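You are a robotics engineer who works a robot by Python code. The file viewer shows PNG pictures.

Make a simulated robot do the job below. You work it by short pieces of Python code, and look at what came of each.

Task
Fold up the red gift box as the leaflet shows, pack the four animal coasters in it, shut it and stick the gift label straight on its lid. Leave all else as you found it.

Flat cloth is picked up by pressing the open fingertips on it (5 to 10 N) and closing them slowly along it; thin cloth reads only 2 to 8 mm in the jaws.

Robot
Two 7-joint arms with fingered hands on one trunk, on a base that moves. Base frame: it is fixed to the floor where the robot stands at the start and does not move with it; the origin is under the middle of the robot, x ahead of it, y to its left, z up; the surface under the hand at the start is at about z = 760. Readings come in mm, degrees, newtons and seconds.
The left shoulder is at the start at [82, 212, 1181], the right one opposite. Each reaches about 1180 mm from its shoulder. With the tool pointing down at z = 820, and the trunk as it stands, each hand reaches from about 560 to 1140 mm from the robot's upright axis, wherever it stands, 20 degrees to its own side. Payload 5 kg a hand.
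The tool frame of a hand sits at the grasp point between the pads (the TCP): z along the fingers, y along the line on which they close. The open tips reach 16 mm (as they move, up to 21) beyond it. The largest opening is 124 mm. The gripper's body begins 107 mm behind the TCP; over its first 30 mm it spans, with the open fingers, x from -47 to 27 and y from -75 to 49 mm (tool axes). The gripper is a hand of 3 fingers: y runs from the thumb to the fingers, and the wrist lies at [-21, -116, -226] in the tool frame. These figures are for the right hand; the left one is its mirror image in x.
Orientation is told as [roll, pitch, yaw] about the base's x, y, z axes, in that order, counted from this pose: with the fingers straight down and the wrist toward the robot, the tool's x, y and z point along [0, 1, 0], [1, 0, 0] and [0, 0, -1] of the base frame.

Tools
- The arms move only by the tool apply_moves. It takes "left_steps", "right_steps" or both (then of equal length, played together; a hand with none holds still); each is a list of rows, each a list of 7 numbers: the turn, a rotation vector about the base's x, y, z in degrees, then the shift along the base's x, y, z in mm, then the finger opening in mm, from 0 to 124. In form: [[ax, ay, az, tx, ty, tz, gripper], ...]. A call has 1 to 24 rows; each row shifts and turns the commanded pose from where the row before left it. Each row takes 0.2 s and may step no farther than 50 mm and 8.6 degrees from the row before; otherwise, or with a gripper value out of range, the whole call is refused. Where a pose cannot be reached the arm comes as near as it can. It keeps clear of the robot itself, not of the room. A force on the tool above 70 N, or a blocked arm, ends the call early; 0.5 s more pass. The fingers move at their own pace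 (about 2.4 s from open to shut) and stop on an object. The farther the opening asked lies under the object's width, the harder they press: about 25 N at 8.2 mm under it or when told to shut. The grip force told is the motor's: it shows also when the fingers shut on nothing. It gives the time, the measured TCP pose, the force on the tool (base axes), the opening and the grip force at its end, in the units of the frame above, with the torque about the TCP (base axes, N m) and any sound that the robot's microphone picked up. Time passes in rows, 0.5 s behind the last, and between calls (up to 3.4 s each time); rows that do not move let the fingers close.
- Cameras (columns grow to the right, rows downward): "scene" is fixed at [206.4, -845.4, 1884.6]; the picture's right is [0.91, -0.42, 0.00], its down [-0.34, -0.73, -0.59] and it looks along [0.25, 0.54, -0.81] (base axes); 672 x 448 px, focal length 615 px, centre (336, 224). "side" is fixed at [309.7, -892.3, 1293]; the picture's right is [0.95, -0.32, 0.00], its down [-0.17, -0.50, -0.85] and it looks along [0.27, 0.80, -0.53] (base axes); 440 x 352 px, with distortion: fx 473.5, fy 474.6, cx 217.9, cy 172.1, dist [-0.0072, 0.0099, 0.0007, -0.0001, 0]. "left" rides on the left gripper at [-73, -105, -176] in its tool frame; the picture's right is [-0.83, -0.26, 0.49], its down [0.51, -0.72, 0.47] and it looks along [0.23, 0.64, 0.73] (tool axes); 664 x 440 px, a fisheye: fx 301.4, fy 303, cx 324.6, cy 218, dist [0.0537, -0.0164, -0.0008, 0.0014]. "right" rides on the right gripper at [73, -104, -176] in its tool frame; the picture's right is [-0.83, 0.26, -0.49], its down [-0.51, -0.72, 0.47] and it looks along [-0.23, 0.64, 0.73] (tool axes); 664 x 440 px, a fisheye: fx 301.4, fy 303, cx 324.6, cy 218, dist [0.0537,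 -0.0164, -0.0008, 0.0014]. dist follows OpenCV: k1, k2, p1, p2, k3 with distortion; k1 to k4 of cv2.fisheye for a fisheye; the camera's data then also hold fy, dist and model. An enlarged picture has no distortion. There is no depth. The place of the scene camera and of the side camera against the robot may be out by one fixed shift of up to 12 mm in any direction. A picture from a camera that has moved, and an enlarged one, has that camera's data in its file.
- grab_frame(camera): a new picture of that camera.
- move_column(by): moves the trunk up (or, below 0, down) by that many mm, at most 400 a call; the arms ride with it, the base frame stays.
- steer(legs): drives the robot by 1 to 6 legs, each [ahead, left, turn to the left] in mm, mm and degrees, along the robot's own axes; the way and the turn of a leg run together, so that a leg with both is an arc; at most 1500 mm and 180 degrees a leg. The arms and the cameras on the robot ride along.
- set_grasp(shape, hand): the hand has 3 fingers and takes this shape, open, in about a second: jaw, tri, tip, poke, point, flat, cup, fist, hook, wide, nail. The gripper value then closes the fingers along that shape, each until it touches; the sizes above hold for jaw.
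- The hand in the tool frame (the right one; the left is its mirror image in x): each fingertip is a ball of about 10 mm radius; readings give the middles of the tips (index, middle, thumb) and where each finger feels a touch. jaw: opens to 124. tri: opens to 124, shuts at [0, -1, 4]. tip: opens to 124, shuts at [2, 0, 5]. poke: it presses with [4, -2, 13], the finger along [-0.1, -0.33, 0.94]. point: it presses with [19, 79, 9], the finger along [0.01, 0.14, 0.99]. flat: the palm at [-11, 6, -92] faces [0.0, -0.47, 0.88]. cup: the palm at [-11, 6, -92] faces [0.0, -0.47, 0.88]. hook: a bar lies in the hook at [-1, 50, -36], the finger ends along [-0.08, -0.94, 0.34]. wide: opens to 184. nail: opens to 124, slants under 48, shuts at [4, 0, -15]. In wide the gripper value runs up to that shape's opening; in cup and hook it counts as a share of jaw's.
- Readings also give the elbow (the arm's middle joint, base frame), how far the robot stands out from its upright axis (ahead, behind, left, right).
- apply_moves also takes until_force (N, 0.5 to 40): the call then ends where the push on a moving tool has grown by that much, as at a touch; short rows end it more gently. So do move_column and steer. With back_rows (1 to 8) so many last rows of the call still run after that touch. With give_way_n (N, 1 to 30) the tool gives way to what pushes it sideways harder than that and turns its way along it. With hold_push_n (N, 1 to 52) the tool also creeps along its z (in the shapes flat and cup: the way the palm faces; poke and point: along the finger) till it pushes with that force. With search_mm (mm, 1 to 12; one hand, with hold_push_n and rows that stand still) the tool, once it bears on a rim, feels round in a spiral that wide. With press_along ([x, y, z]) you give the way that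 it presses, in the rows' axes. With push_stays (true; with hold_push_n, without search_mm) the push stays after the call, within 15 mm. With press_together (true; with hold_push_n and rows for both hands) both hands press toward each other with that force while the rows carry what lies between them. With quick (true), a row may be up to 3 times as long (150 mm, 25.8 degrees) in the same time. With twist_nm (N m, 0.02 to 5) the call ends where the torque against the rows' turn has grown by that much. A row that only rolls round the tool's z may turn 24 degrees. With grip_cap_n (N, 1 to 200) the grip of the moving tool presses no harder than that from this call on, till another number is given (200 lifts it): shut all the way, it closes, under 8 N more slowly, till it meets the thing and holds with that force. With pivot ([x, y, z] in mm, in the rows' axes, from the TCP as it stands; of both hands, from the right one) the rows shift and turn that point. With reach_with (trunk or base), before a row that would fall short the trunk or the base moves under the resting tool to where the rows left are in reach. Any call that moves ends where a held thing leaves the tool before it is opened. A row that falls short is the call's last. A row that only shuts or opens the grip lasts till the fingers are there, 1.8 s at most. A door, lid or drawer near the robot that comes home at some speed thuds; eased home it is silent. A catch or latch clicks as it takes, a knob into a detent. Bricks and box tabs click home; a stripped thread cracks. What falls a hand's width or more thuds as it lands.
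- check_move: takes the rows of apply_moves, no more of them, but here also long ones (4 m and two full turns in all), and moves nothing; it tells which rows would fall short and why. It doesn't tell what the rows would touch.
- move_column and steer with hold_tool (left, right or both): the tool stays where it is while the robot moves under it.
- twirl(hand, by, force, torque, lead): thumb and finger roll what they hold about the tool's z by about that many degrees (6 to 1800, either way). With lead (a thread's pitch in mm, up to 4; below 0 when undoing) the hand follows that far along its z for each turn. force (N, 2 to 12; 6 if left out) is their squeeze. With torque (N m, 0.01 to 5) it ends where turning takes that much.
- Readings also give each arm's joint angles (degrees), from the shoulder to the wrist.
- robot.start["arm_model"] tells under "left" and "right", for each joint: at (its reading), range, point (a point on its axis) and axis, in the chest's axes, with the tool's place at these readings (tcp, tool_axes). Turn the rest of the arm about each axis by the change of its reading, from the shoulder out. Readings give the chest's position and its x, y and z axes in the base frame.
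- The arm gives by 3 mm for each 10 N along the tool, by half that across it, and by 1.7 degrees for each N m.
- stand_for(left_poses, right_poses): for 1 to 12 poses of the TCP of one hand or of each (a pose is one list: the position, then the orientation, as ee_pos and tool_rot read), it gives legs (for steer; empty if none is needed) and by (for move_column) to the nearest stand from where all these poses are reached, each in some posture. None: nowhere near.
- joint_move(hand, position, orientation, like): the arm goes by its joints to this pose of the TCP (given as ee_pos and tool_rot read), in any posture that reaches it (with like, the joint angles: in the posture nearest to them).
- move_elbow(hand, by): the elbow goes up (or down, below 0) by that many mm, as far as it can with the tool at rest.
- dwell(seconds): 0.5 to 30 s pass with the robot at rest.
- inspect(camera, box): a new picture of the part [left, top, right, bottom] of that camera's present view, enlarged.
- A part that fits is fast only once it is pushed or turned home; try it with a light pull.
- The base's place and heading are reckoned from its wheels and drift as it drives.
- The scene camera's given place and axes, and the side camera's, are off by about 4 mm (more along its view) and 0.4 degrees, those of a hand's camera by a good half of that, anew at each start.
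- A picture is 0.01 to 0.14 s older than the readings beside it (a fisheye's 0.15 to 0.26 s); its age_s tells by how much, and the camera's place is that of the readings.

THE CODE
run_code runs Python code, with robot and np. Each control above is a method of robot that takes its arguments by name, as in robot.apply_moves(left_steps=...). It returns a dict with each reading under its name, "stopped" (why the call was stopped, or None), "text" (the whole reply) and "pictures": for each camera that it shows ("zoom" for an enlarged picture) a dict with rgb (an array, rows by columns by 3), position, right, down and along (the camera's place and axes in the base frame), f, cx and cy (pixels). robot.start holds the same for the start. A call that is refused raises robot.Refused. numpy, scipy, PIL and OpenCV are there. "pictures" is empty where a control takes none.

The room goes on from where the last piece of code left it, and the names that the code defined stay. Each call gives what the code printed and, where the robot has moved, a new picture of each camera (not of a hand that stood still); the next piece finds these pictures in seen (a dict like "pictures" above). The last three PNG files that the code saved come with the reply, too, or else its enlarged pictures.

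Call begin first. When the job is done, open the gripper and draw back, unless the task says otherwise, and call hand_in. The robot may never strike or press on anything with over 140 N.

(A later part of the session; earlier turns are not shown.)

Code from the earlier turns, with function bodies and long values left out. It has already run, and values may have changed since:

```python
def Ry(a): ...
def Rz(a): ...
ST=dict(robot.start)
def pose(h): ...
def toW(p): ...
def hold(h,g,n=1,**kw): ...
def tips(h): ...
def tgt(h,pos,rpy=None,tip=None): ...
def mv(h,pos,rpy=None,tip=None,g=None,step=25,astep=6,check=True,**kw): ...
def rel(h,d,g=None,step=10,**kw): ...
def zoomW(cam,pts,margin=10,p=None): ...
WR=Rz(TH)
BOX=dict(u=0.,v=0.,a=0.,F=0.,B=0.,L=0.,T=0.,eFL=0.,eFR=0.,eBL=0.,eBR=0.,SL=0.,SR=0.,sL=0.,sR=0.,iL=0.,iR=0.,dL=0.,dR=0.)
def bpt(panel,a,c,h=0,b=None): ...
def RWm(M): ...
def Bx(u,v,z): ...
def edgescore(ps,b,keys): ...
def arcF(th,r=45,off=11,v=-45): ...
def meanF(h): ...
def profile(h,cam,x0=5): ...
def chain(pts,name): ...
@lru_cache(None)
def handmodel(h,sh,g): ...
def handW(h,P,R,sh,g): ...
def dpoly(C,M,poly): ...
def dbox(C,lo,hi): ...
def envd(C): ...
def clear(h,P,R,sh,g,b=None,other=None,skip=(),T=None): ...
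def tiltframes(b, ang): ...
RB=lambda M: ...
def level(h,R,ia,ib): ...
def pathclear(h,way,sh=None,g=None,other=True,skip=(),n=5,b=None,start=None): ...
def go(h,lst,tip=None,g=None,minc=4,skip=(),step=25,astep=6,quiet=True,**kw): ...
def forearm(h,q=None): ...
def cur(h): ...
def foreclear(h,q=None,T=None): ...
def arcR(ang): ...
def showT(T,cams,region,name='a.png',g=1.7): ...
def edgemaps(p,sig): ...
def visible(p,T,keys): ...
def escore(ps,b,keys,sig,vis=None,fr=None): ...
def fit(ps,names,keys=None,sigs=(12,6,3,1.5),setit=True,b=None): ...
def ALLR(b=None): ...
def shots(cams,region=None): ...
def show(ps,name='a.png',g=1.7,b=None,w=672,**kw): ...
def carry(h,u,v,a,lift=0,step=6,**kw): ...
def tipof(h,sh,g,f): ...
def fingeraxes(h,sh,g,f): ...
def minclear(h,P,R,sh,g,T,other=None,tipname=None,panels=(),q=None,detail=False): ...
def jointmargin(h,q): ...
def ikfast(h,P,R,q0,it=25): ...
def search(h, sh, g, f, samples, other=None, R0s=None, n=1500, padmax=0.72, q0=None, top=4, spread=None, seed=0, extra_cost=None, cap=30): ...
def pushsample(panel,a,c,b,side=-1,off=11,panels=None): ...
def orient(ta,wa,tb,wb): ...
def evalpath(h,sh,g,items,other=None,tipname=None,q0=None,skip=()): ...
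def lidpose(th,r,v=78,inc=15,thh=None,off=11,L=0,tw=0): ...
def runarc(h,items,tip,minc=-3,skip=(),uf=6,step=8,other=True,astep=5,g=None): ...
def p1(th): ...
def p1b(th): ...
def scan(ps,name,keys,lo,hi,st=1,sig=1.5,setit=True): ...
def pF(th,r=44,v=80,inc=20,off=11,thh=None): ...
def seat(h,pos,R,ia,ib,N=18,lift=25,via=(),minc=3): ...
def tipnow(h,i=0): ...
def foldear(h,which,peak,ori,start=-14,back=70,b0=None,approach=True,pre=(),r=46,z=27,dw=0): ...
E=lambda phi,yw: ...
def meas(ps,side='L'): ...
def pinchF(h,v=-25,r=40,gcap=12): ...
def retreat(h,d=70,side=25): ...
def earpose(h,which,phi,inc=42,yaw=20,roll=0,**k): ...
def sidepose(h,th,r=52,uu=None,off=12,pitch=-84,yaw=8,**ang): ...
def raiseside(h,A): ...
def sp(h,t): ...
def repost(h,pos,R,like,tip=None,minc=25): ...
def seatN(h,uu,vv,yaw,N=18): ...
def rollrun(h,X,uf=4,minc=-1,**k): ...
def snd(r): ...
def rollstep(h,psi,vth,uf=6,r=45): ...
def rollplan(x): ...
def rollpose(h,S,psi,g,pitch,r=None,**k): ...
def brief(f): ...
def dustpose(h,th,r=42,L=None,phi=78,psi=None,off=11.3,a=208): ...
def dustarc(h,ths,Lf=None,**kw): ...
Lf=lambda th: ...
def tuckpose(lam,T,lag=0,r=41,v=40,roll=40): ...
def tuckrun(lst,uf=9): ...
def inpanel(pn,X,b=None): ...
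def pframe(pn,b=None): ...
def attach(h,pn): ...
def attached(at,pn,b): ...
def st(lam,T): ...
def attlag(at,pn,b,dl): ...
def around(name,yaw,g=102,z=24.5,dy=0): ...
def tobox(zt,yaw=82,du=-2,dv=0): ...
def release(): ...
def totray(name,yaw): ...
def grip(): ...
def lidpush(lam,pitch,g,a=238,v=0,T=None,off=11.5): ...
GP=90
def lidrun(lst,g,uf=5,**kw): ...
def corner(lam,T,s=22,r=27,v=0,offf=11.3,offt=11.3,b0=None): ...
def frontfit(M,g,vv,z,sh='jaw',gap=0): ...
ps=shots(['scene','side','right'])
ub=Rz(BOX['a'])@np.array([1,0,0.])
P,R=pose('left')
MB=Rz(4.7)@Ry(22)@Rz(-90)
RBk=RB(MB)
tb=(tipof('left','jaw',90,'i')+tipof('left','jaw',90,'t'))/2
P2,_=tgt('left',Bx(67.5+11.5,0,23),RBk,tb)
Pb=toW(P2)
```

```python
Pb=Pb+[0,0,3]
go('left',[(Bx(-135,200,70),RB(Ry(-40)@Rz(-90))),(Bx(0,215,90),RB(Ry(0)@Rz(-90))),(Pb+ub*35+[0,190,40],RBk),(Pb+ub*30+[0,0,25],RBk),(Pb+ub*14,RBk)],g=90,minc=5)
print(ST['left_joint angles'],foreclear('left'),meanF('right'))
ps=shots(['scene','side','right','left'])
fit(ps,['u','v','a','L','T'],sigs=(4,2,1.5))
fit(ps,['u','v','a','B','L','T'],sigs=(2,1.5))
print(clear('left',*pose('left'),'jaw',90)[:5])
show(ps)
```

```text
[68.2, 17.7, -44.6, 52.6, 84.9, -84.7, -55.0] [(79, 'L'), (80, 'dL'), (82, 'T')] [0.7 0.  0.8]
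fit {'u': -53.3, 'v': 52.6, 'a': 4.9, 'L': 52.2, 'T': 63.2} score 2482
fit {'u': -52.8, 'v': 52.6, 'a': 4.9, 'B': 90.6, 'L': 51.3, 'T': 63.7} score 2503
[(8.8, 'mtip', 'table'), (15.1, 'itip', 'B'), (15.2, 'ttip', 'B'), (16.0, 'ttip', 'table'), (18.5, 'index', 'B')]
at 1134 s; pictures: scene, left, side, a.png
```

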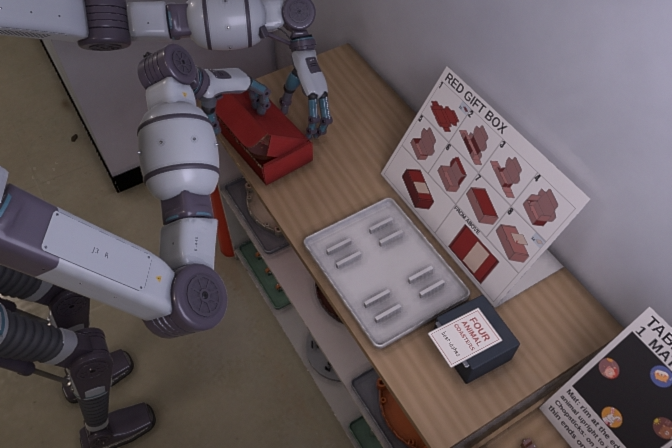

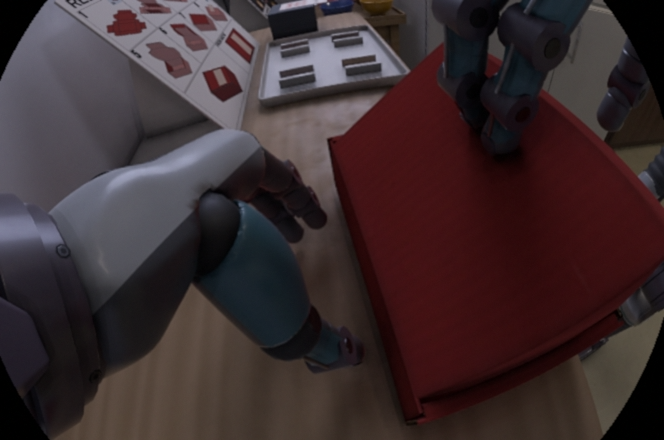

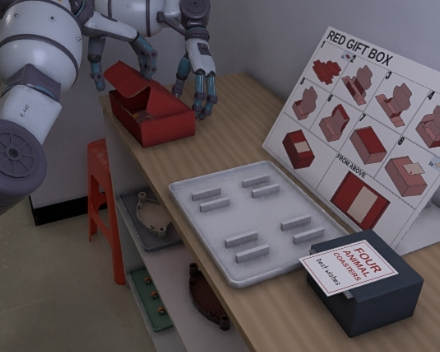

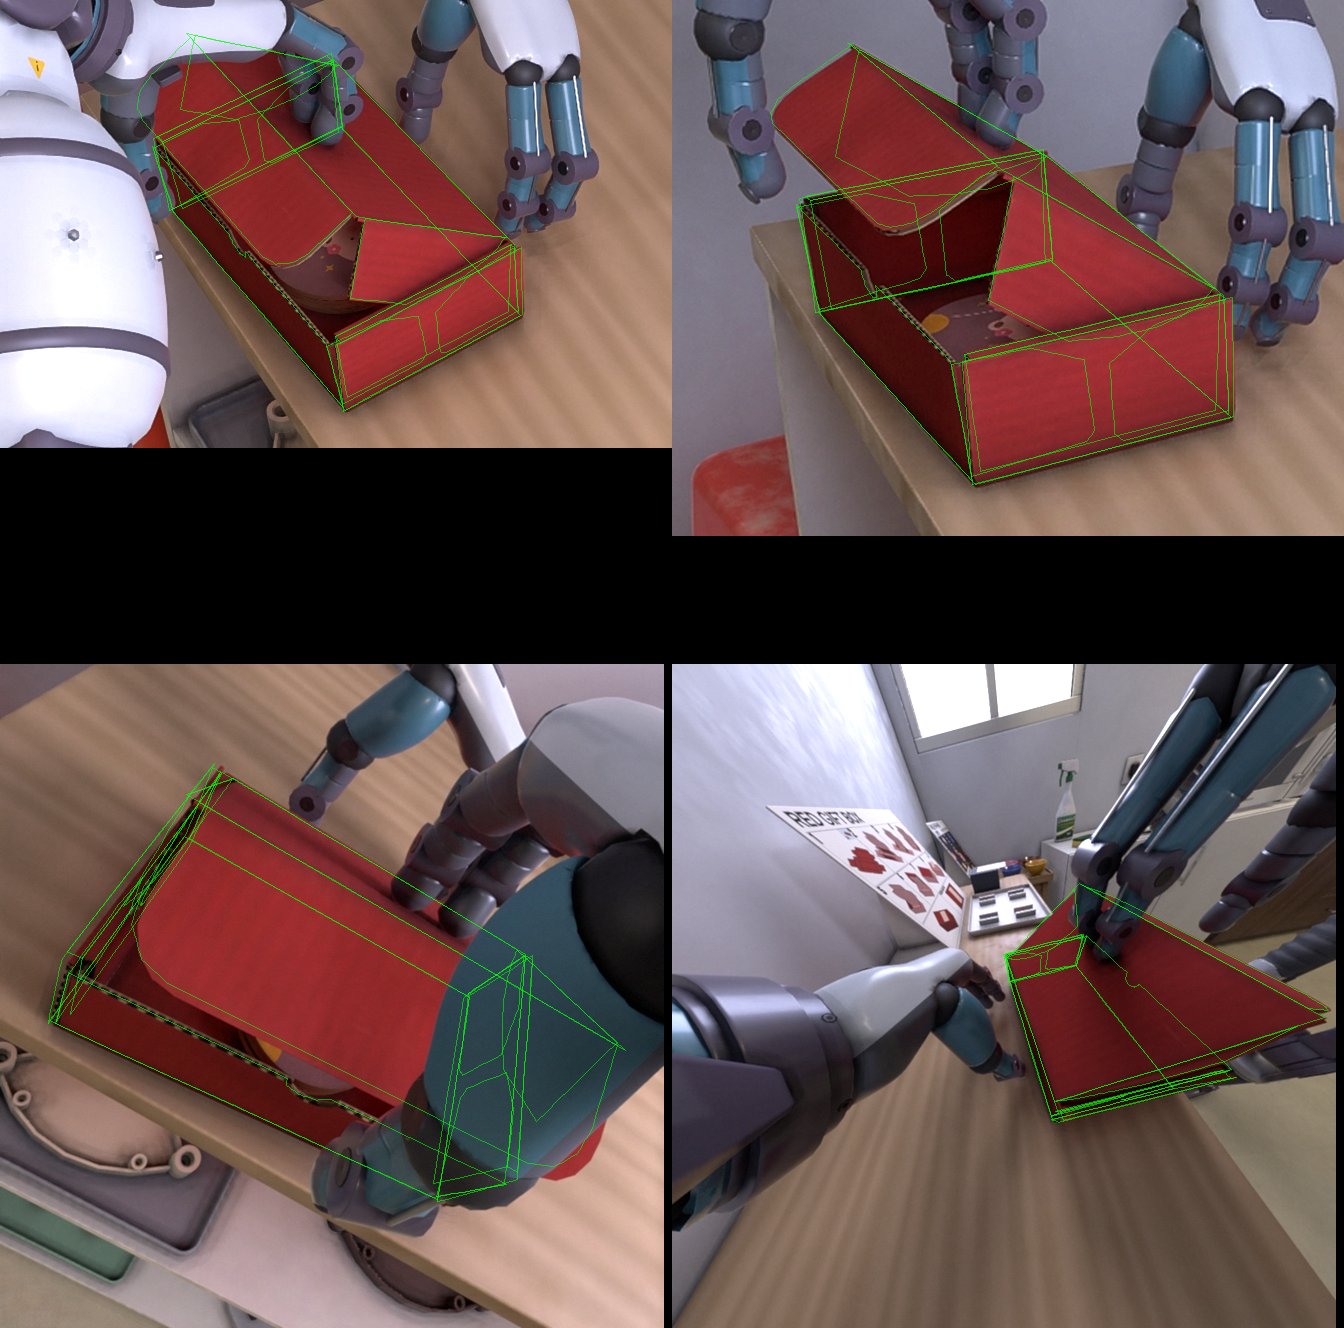

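```python
ub=Rz(BOX['a'])@np.array([1,0,0.])
r=rel('left',-ub*14,step=3,until_force=2.5,quiet=True); print(r['stopped'],meanF('left'))
hold('right',GP,1,grip_cap_n=200)
from scipy.optimize import brentq
GC=36
def cornerg(lam,T,r=32,g=GC,b0=None,offt=11.3):
    f=lambda s: corner(lam,T,s=s,r=r,b0=b0,offt=offt)[2]-g
    s=brentq(f,5,70); P,R,g2,pit,b=corner(lam,T,s=s,r=r,b0=b0,offt=offt)
    return P,R,s,pit,b
for lam,T in [(53,63),(55,80),(57,98),(66,100)]:
    P,R,s,pit,b=cornerg(lam,T); print(lam,T,round(s,1),round(pit,1),np.round(inpanel('base',bpt('T',317,0,0,b))))
lamc=BOX['B']+BOX['L']-90
print(inpanel('L',tips('right')))
for g,pit,a in [(78,5,234),(66,4,235),(54,3,236),(45,1,238)]:
    P,R,b=lidpush(lamc+0.5,pit,g,a=a); mv('right',toW(P),R,g=g,step=3,quiet=True)
    print(g,meanF('right'),[x for x in clear('right',*pose('right'),'jaw',g) if x[1] in('ttip','thumb')][:1])
ps=shots(['scene','side','right','left'])
fit(ps,['u','v','a','B','L','T'],sigs=(3,1.5))
show(ps)
```

```text
None [0.  0.1 0. ]
53 63 20.6 0.5 [-89.  -0. 118.]
55 80 23.1 10.8 [-81.  -0.  99.]
57 98 28.8 18.4 [-68.  -0.  84.]
66 100 29.7 27.8 [-67.  -0.  62.]
[[231.    9.   -8.9]
 [230.1 -14.2 -10.3]
 [311.9   2.3  65.2]]
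78 [0.8 0.5 1.1] [(11.1, 'ttip', 'T')]
66 [-0.1  0.5  1.6] [(2.4, 'ttip', 'T')]
54 [-0.  -0.5  2. ] [(3.0, 'ttip', 'T')]
45 [ 0.6 -0.1  1. ] [(0.7, 'ttip', 'T')]
fit {'u': -59.7, 'v': 53.4, 'a': 5.4, 'B': 89.5, 'L': 47.9, 'T': 72.1} score 2654
at 1143 s; pictures: scene, right, left, side, a.png
```

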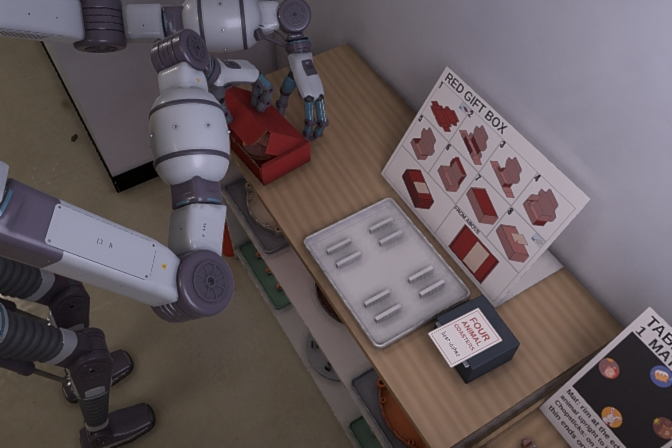

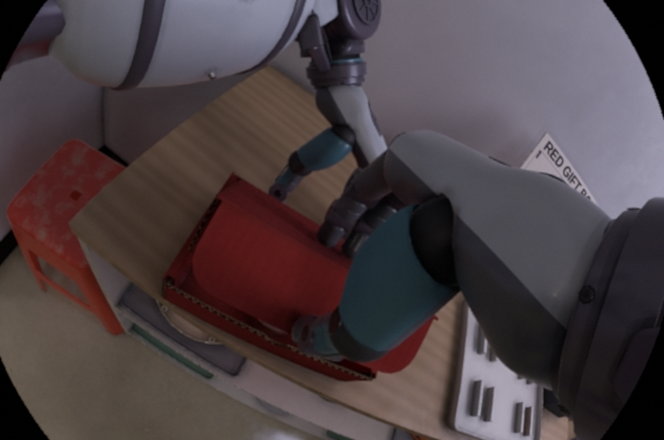

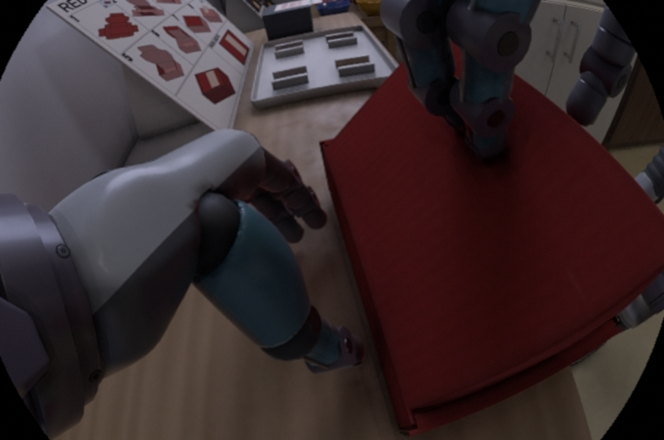

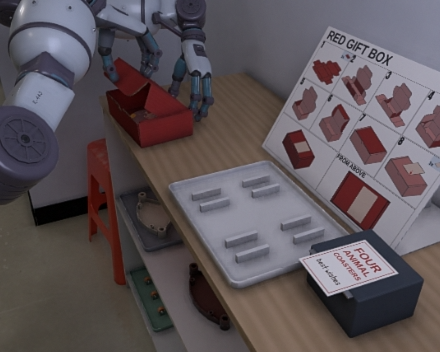

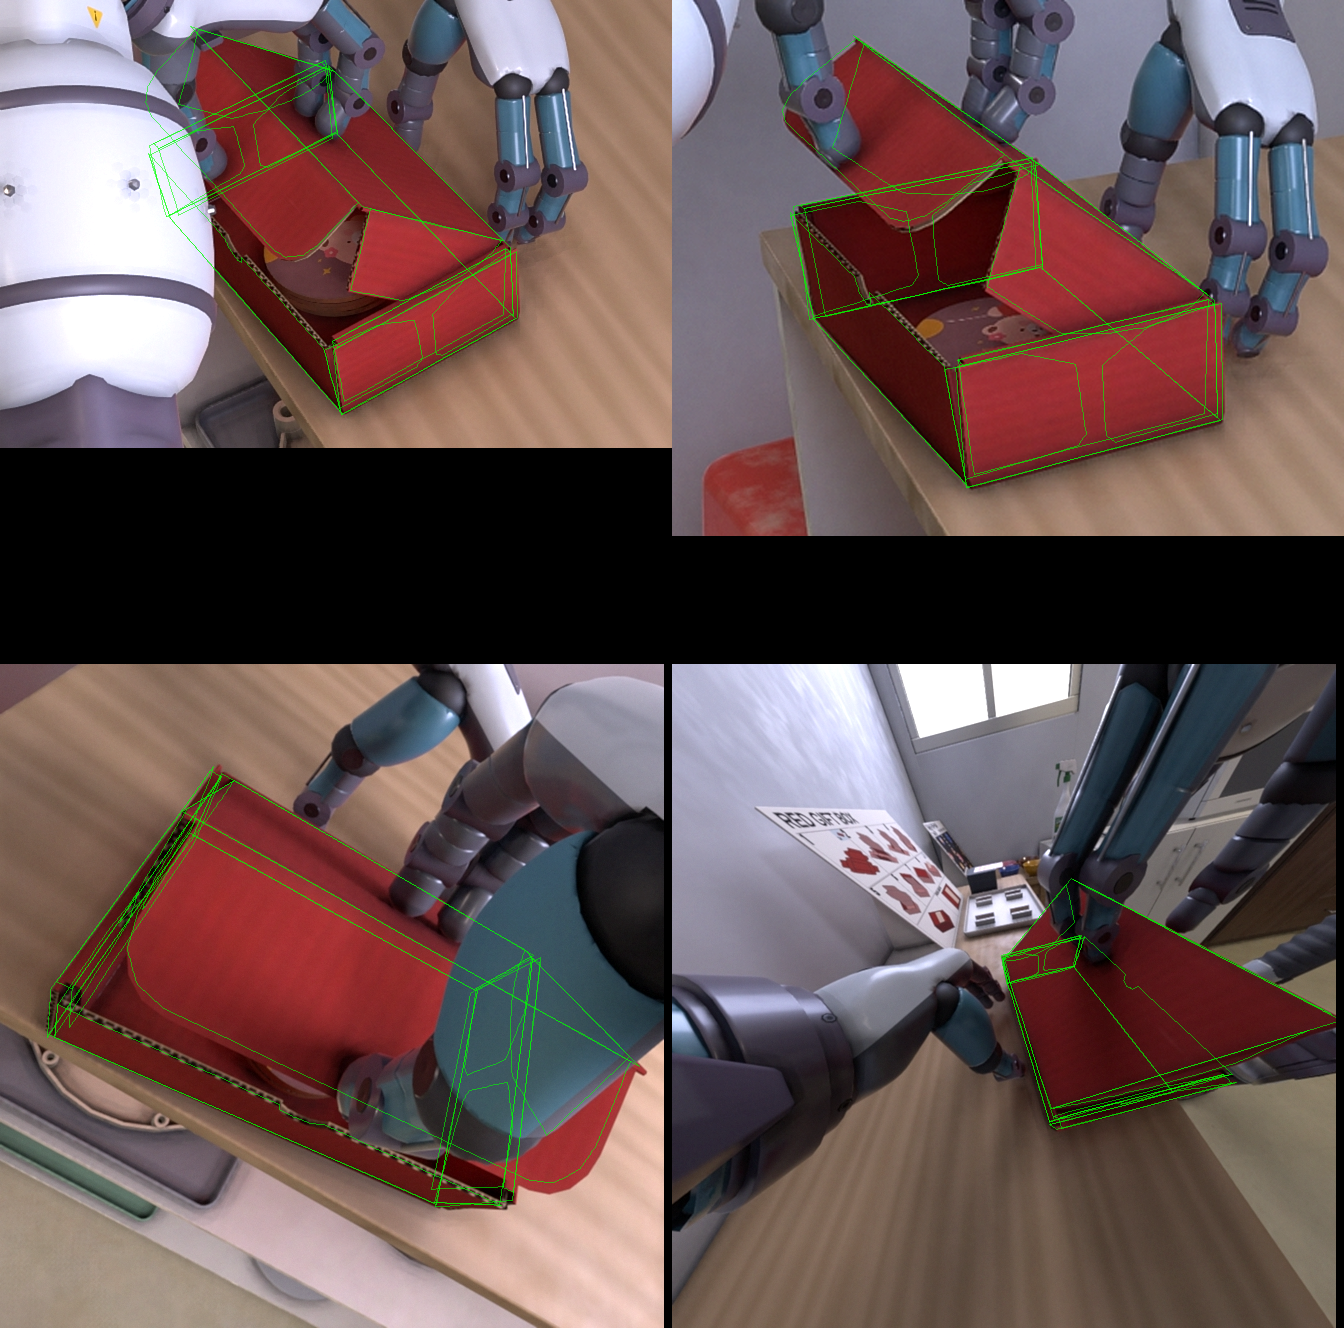

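```python
print(inpanel('T',tips('right'))[2]-[261,0,0], inpanel('L',tips('right'))[:2]-[261,0,0])
c=clear('left',*pose('left'),'jaw',90); print(c[:3])
gap=min(x[0] for x in c if x[2]=='B')
ub=Rz(BOX['a'])@np.array([1,0,0.])
r=rel('left',-ub*(gap+0.5),step=2,until_force=2.5,quiet=True); print(r['stopped'],meanF('left'))
def cstep(lam,T,r=32,uf=9,offt=11.3):
    P,R,s,pit,b=cornerg(lam,T,r=r,offt=offt)
    rr=mv('right',toW(P),R,g=GC,step=3,astep=3,quiet=True,until_force=uf)
    print(lam,T,'F',meanF('right'),'FL',meanF('left'),ST['right_gripper_width'],ST['right_finger_force'],(rr['stopped'] or '')[:40],snd(rr))
cstep(50,72); cstep(53,80); cstep(55,88)
ps=shots(['scene','side','right','left'])
BOX.update(B=88); BOX.update(st(55,86))
fit(ps,['u','v','a','B','L','T'],sigs=(4,2,1.5))
print(inpanel('T',tips('right'))[2]-[261,0,0], inpanel('L',tips('right'))[:2]-[261,0,0],np.round(inpanel('base',bpt('T',317,0,0))))
show(ps)
```

```text
[ 45.5   5.2 -10. ] [[-31.9  11.7  -9.3]
 [-32.6 -10.8  -9.8]]
[(7.8, 'mtip', 'table'), (8.9, 'itip', 'B'), (10.2, 'ttip', 'B')]
None [ 0.2 -0.2  0.1]
50 72 F [-0.7  0.4  1.8] FL [ 0.3 -0.  -0.3] 33.5 0.7  {'left_touch': [None, None, [-9.5, -57.4, 8.4]]}
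53 80 F [-0.2  0.1  1.1] FL [ 0.2  0.5 -0.1] 36.8 0.1 stopped in row 3 (right hand): the held  {}
55 88 F [-2.5 -1.3  1.6] FL [ 1.8 -0.1  0.1] 35.5 0.0  {'left_touch': [[-16.0, 54.2, 7.5], None, [-8.7, -57.3, 7.5]]}
fit {'u': -58.8, 'v': 54.0, 'a': 5.2, 'B': 89.3, 'L': 57.3, 'T': 81.0} score 2589
[30.5  0.4 -9.8] [[-25.6   9.6 -12.6]
 [-25.3 -14.3 -10.9]] [-80.  -0.  94.]
at 1152 s; pictures: scene, right, left, side, a.png
```

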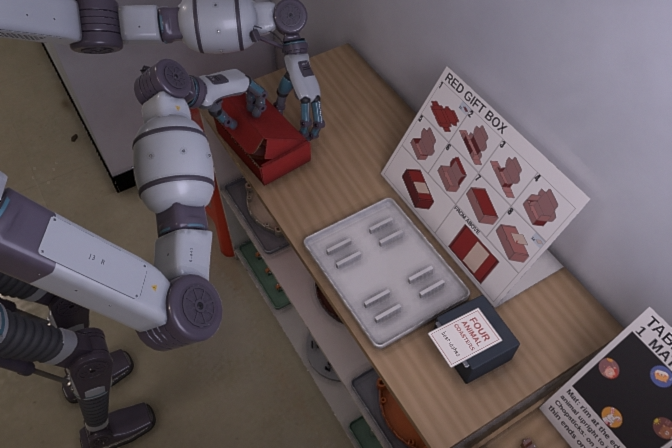

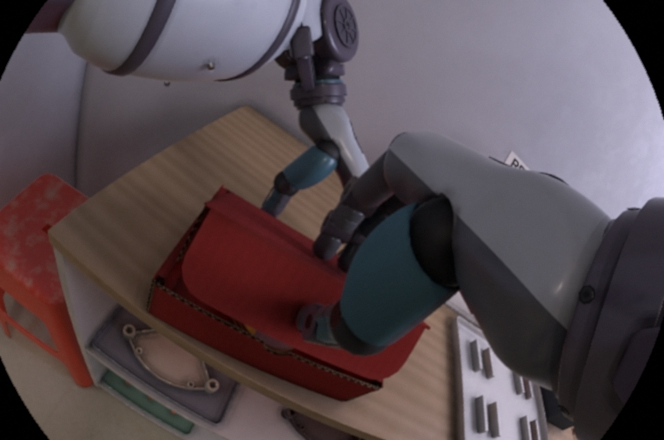

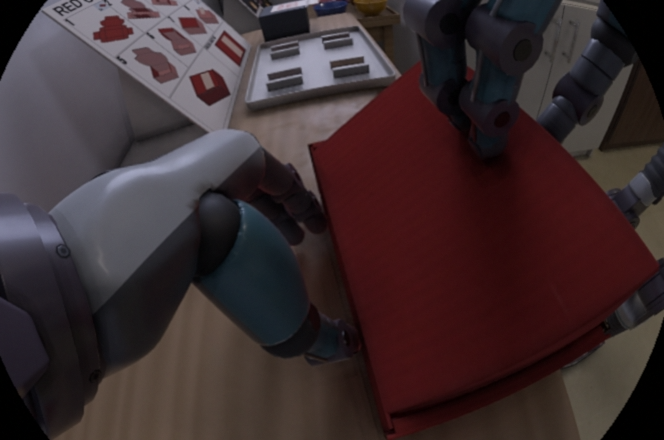

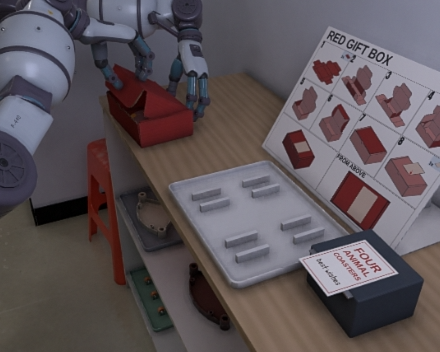

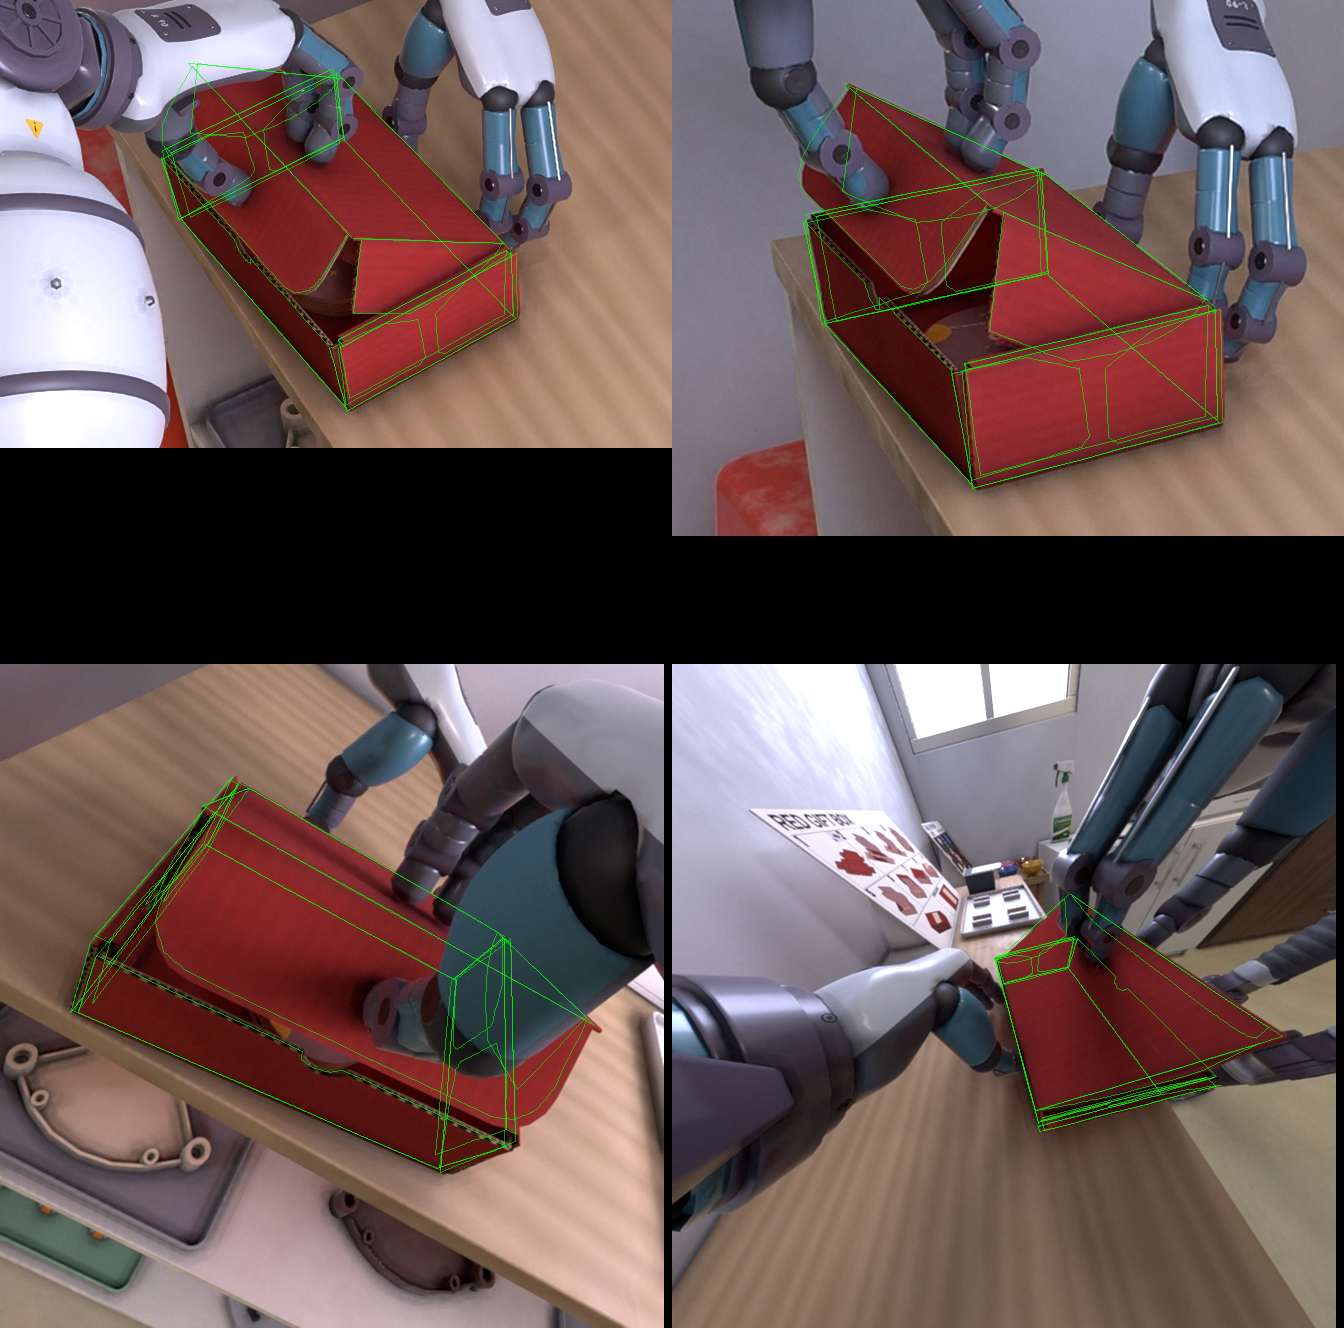

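```python
cstep(57,95); cstep(59,102)
ps=shots(['scene','side','right','left'])
BOX.update(st(60,96))
fit(ps,['u','v','a','B','L','T'],sigs=(4,2,1.5))
fit(ps,['F'],keys=['F'],sigs=(2,1.2))
print(inpanel('T',tips('right'))[2]-[261,0,0], inpanel('L',tips('right'))[:2]-[261,0,0],np.round(inpanel('base',bpt('T',317,0,0))),np.round(inpanel('base',bpt('F',-129.7,0,0))))
show(ps)
```

```text
57 95 F [-3.   0.2  2.2] FL [ 2.1 -0.3  0.6] 34.5 0.1  {'left_touch': [[-16.1, 53.2, 7.9], None, [-7.4, -54.2, 7.9]]}
59 102 F [-4.2 -0.7  2.4] FL [ 3.5  0.3 -0.1] 36.0 0.0  {'left_touch': [[-15.7, 54.3, 10.5], None, [-8.3, -53.5, 8.4]]}
fit {'u': -56.9, 'v': 54.8, 'a': 5.2, 'B': 89.8, 'L': 59.9, 'T': 97.3} score 2648
fit {'F': 85.3} score 322
[28.4 -0.3 -8.9] [[-31.5   7.9 -13.8]
 [-31.  -16.  -12. ]] [-68.   0.  78.] [-72.   0.  63.]
at 1156 s; pictures: scene, right, left, side, a.png
```

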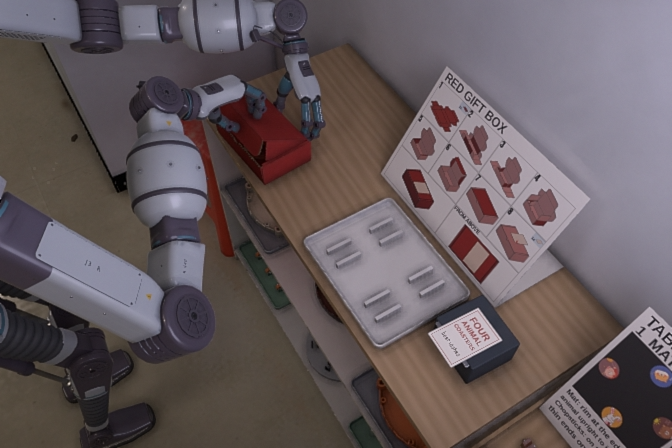

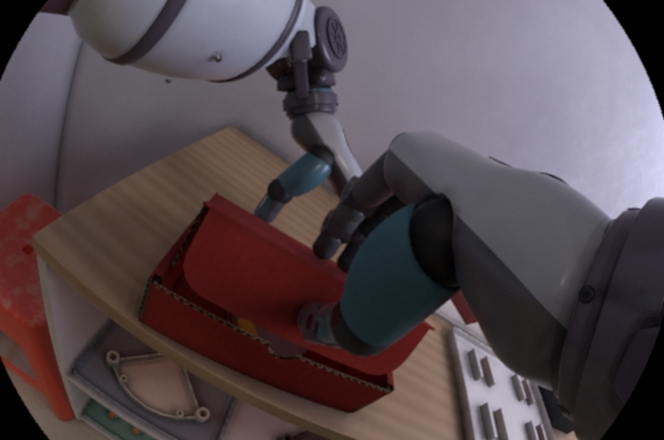

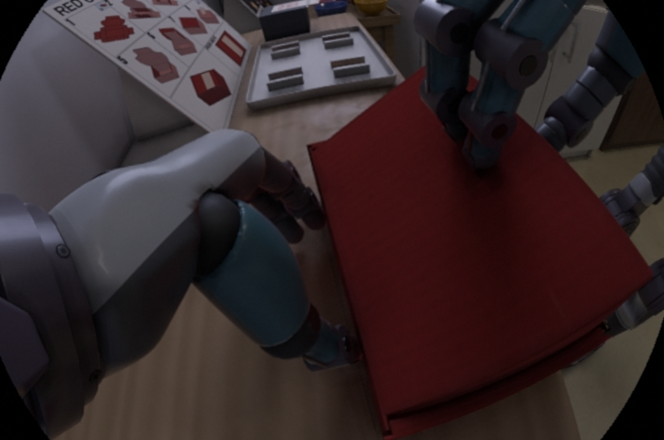

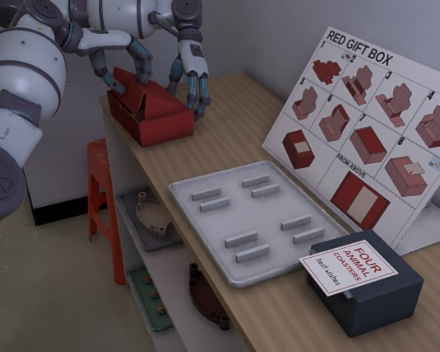

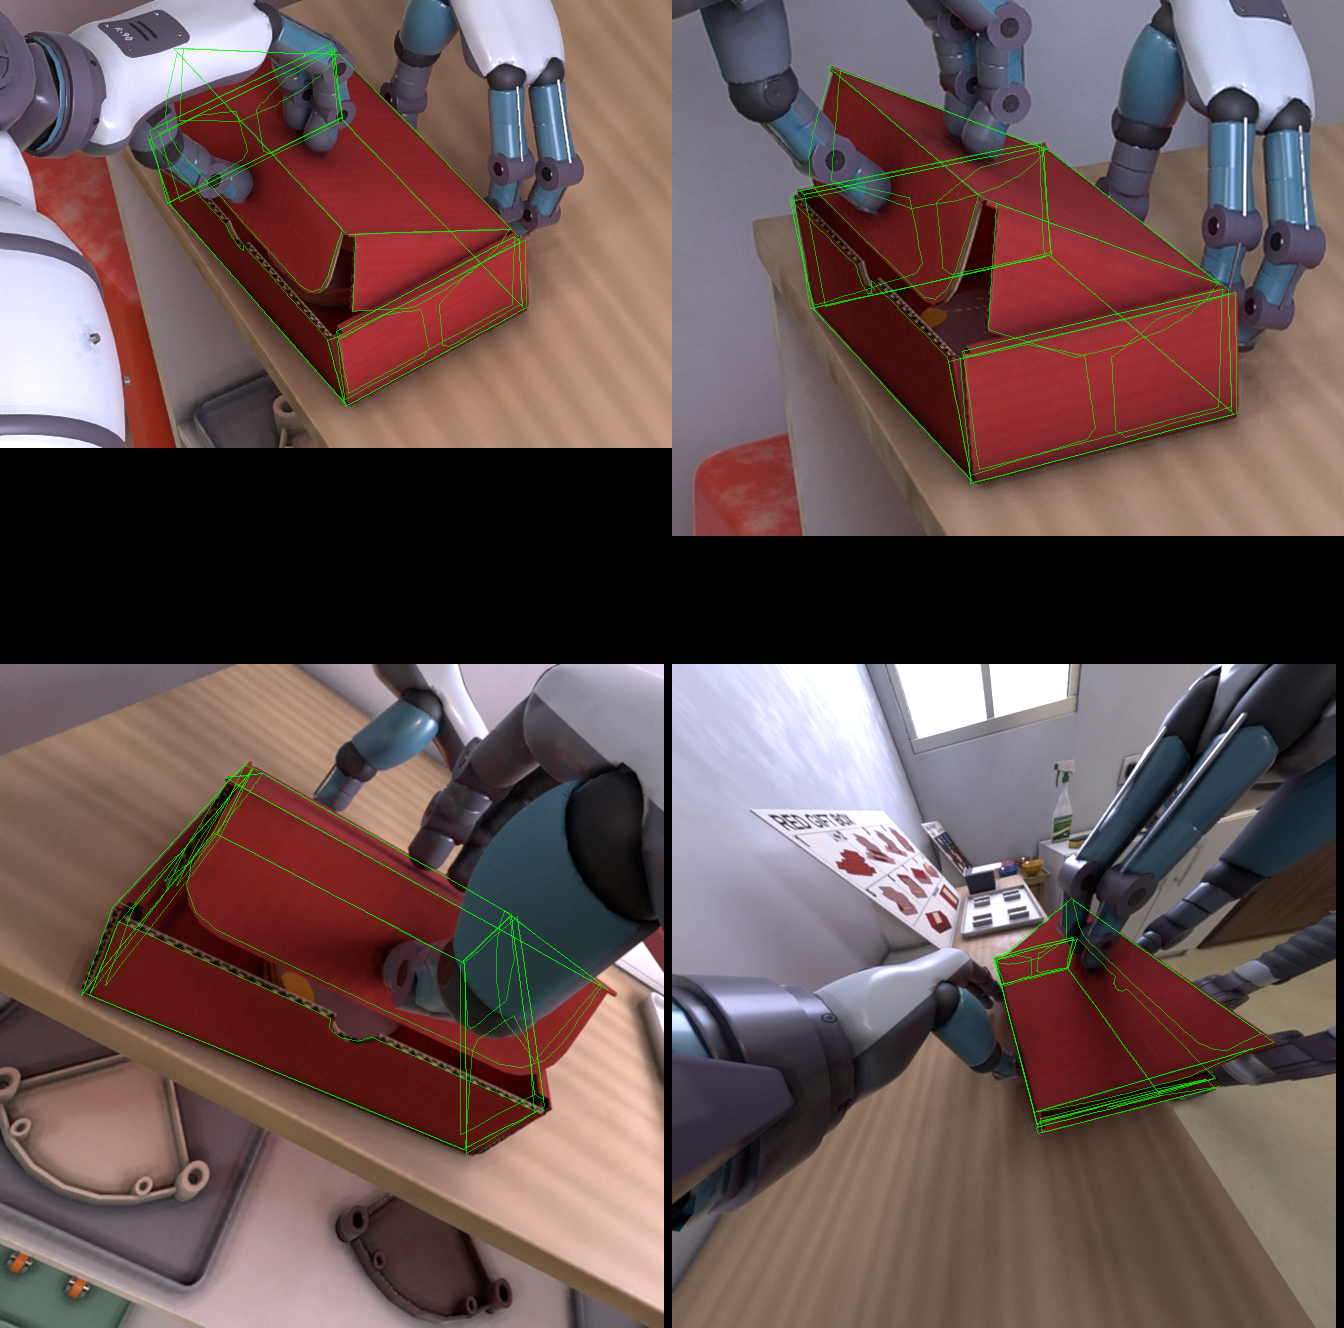

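```python
AT=attach('right','T'); T0=BOX['T']; lamc=BOX['B']+BOX['L']-90; print(lamc,T0)
def astep_(lam,T,uf=4):
    p,R,b=attached(AT,'T',st(lam,T))
    rr=mv('right',p,R,g=GC,step=2.5,astep=2,quiet=True,until_force=uf)
    print(lam,round(T,1),'F',meanF('right'),'FL',meanF('left'),(rr['stopped'] or '')[:60],rr.get('heard'))
astep_(62,T0+2); astep_(65,T0+2)
ps=shots(['scene','side','right'])
BOX.update(st(65,T0+2))
fit(ps,['u','v','a','B','L','T'],sigs=(3,1.5))
print(np.round(inpanel('base',bpt('T',317,0,0))),np.round(inpanel('base',bpt('F',-129.7,0,0))))
pz=zoomW('side',[Bx(u,v,z) for u in(-85,-40) for v in(-110,-20) for z in(45,120)],margin=3)
show(ps+[pz],b=False,g=1.8)
```

```text
59.70898439142411 97.30306454864358
62 99.3 F [-3.3 -1.   2. ] FL [3.  0.4 0.2]  None
65 99.3 F [-3.9  0.1  1.7] FL [ 3.2 -0.   0. ]  None
fit {'u': -56.9, 'v': 54.6, 'a': 5.2, 'B': 90.3, 'L': 66.4, 'T': 102.3} score 1832
[-65.   0.  60.] [-72.   0.  63.]
at 1161 s; pictures: scene, right, side, a.png
```

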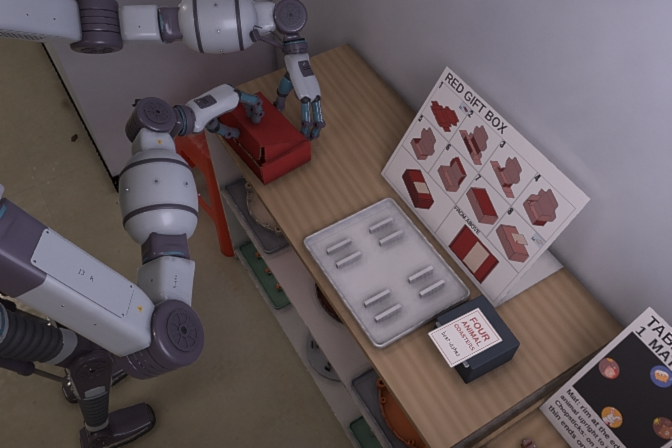

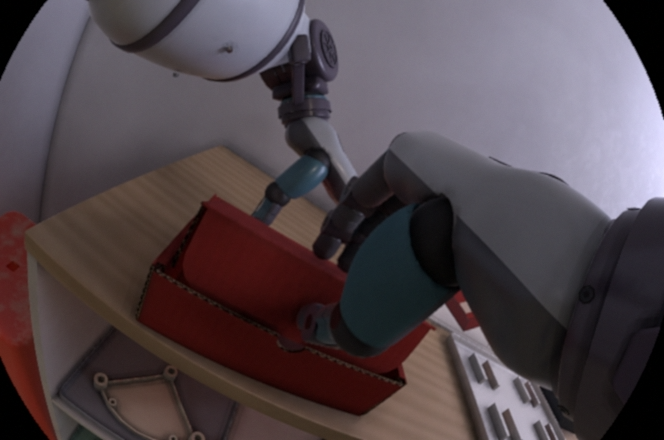

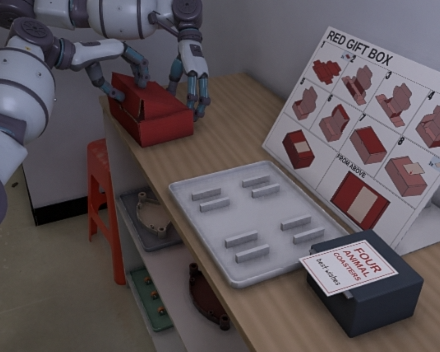

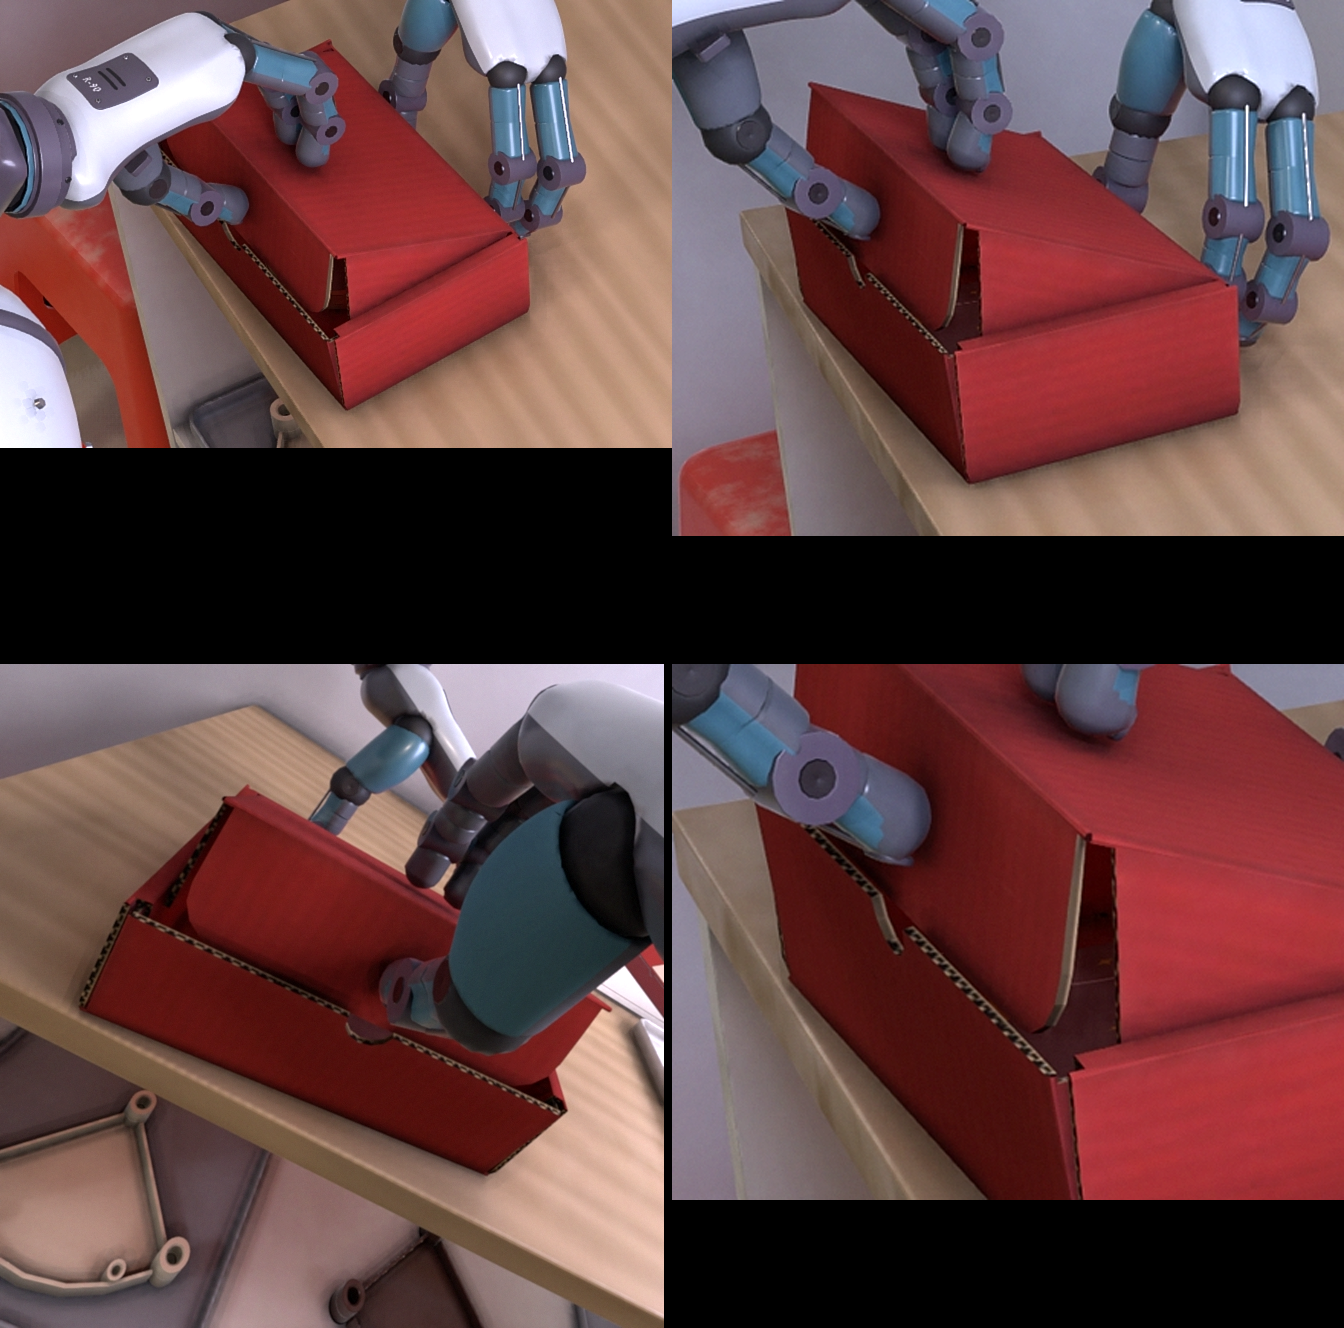

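```python
astep_(68,T0+1); astep_(71,T0-1)
BOX.update(st(72,99))
print(inpanel('L',tips('right'))[:2]-[261,0,0])
P,R=pose('right'); print(np.degrees(np.arcsin((WR.T@R)[2,1])))
for lam,pit in [(73,22),(74,14),(75,6)]:
    P,R,b=lidpush(lam,pit,GC,a=232,T=96)
    rr=mv('right',toW(P),R,g=GC,step=3,astep=2.5,quiet=True,until_force=6)
    print(lam,'F',meanF('right'),'FL',meanF('left'),(rr['stopped'] or '')[:60],rr.get('heard'))
ps=shots(['scene','side','right'])
BOX.update(st(75,96))
fit(ps,['u','v','a','B','L'],sigs=(3,1.5))
pz=zoomW('side',[Bx(u,v,z) for u in(-85,-40) for v in(-110,-20) for z in(45,120)],margin=3)
show(ps+[pz],b=False,g=1.8)
```

```text
68 98.3 F [-3.   0.6  2.2] FL [3.2 0.4 0. ]  None
71 96.3 F [-3.  -0.5  1.2] FL [ 3.2  0.3 -0. ]  None
[[-33.5   8.  -14.4]
 [-32.9 -15.9 -12.6]]
31.6
73 F [1.6 0.2 2.6] FL [0.3 0.1 0.2]  None
74 F [ 0.4 -0.1  0.3] FL [0.  0.3 0. ]  None
75 F [0.6 0.2 1.8] FL [-0.   0.1  0.1]  None
fit {'u': -62.0, 'v': 55.0, 'a': 4.6, 'B': 90.0, 'L': 74.7} score 1879
at 1172 s; pictures: scene, right, side, a.png
```

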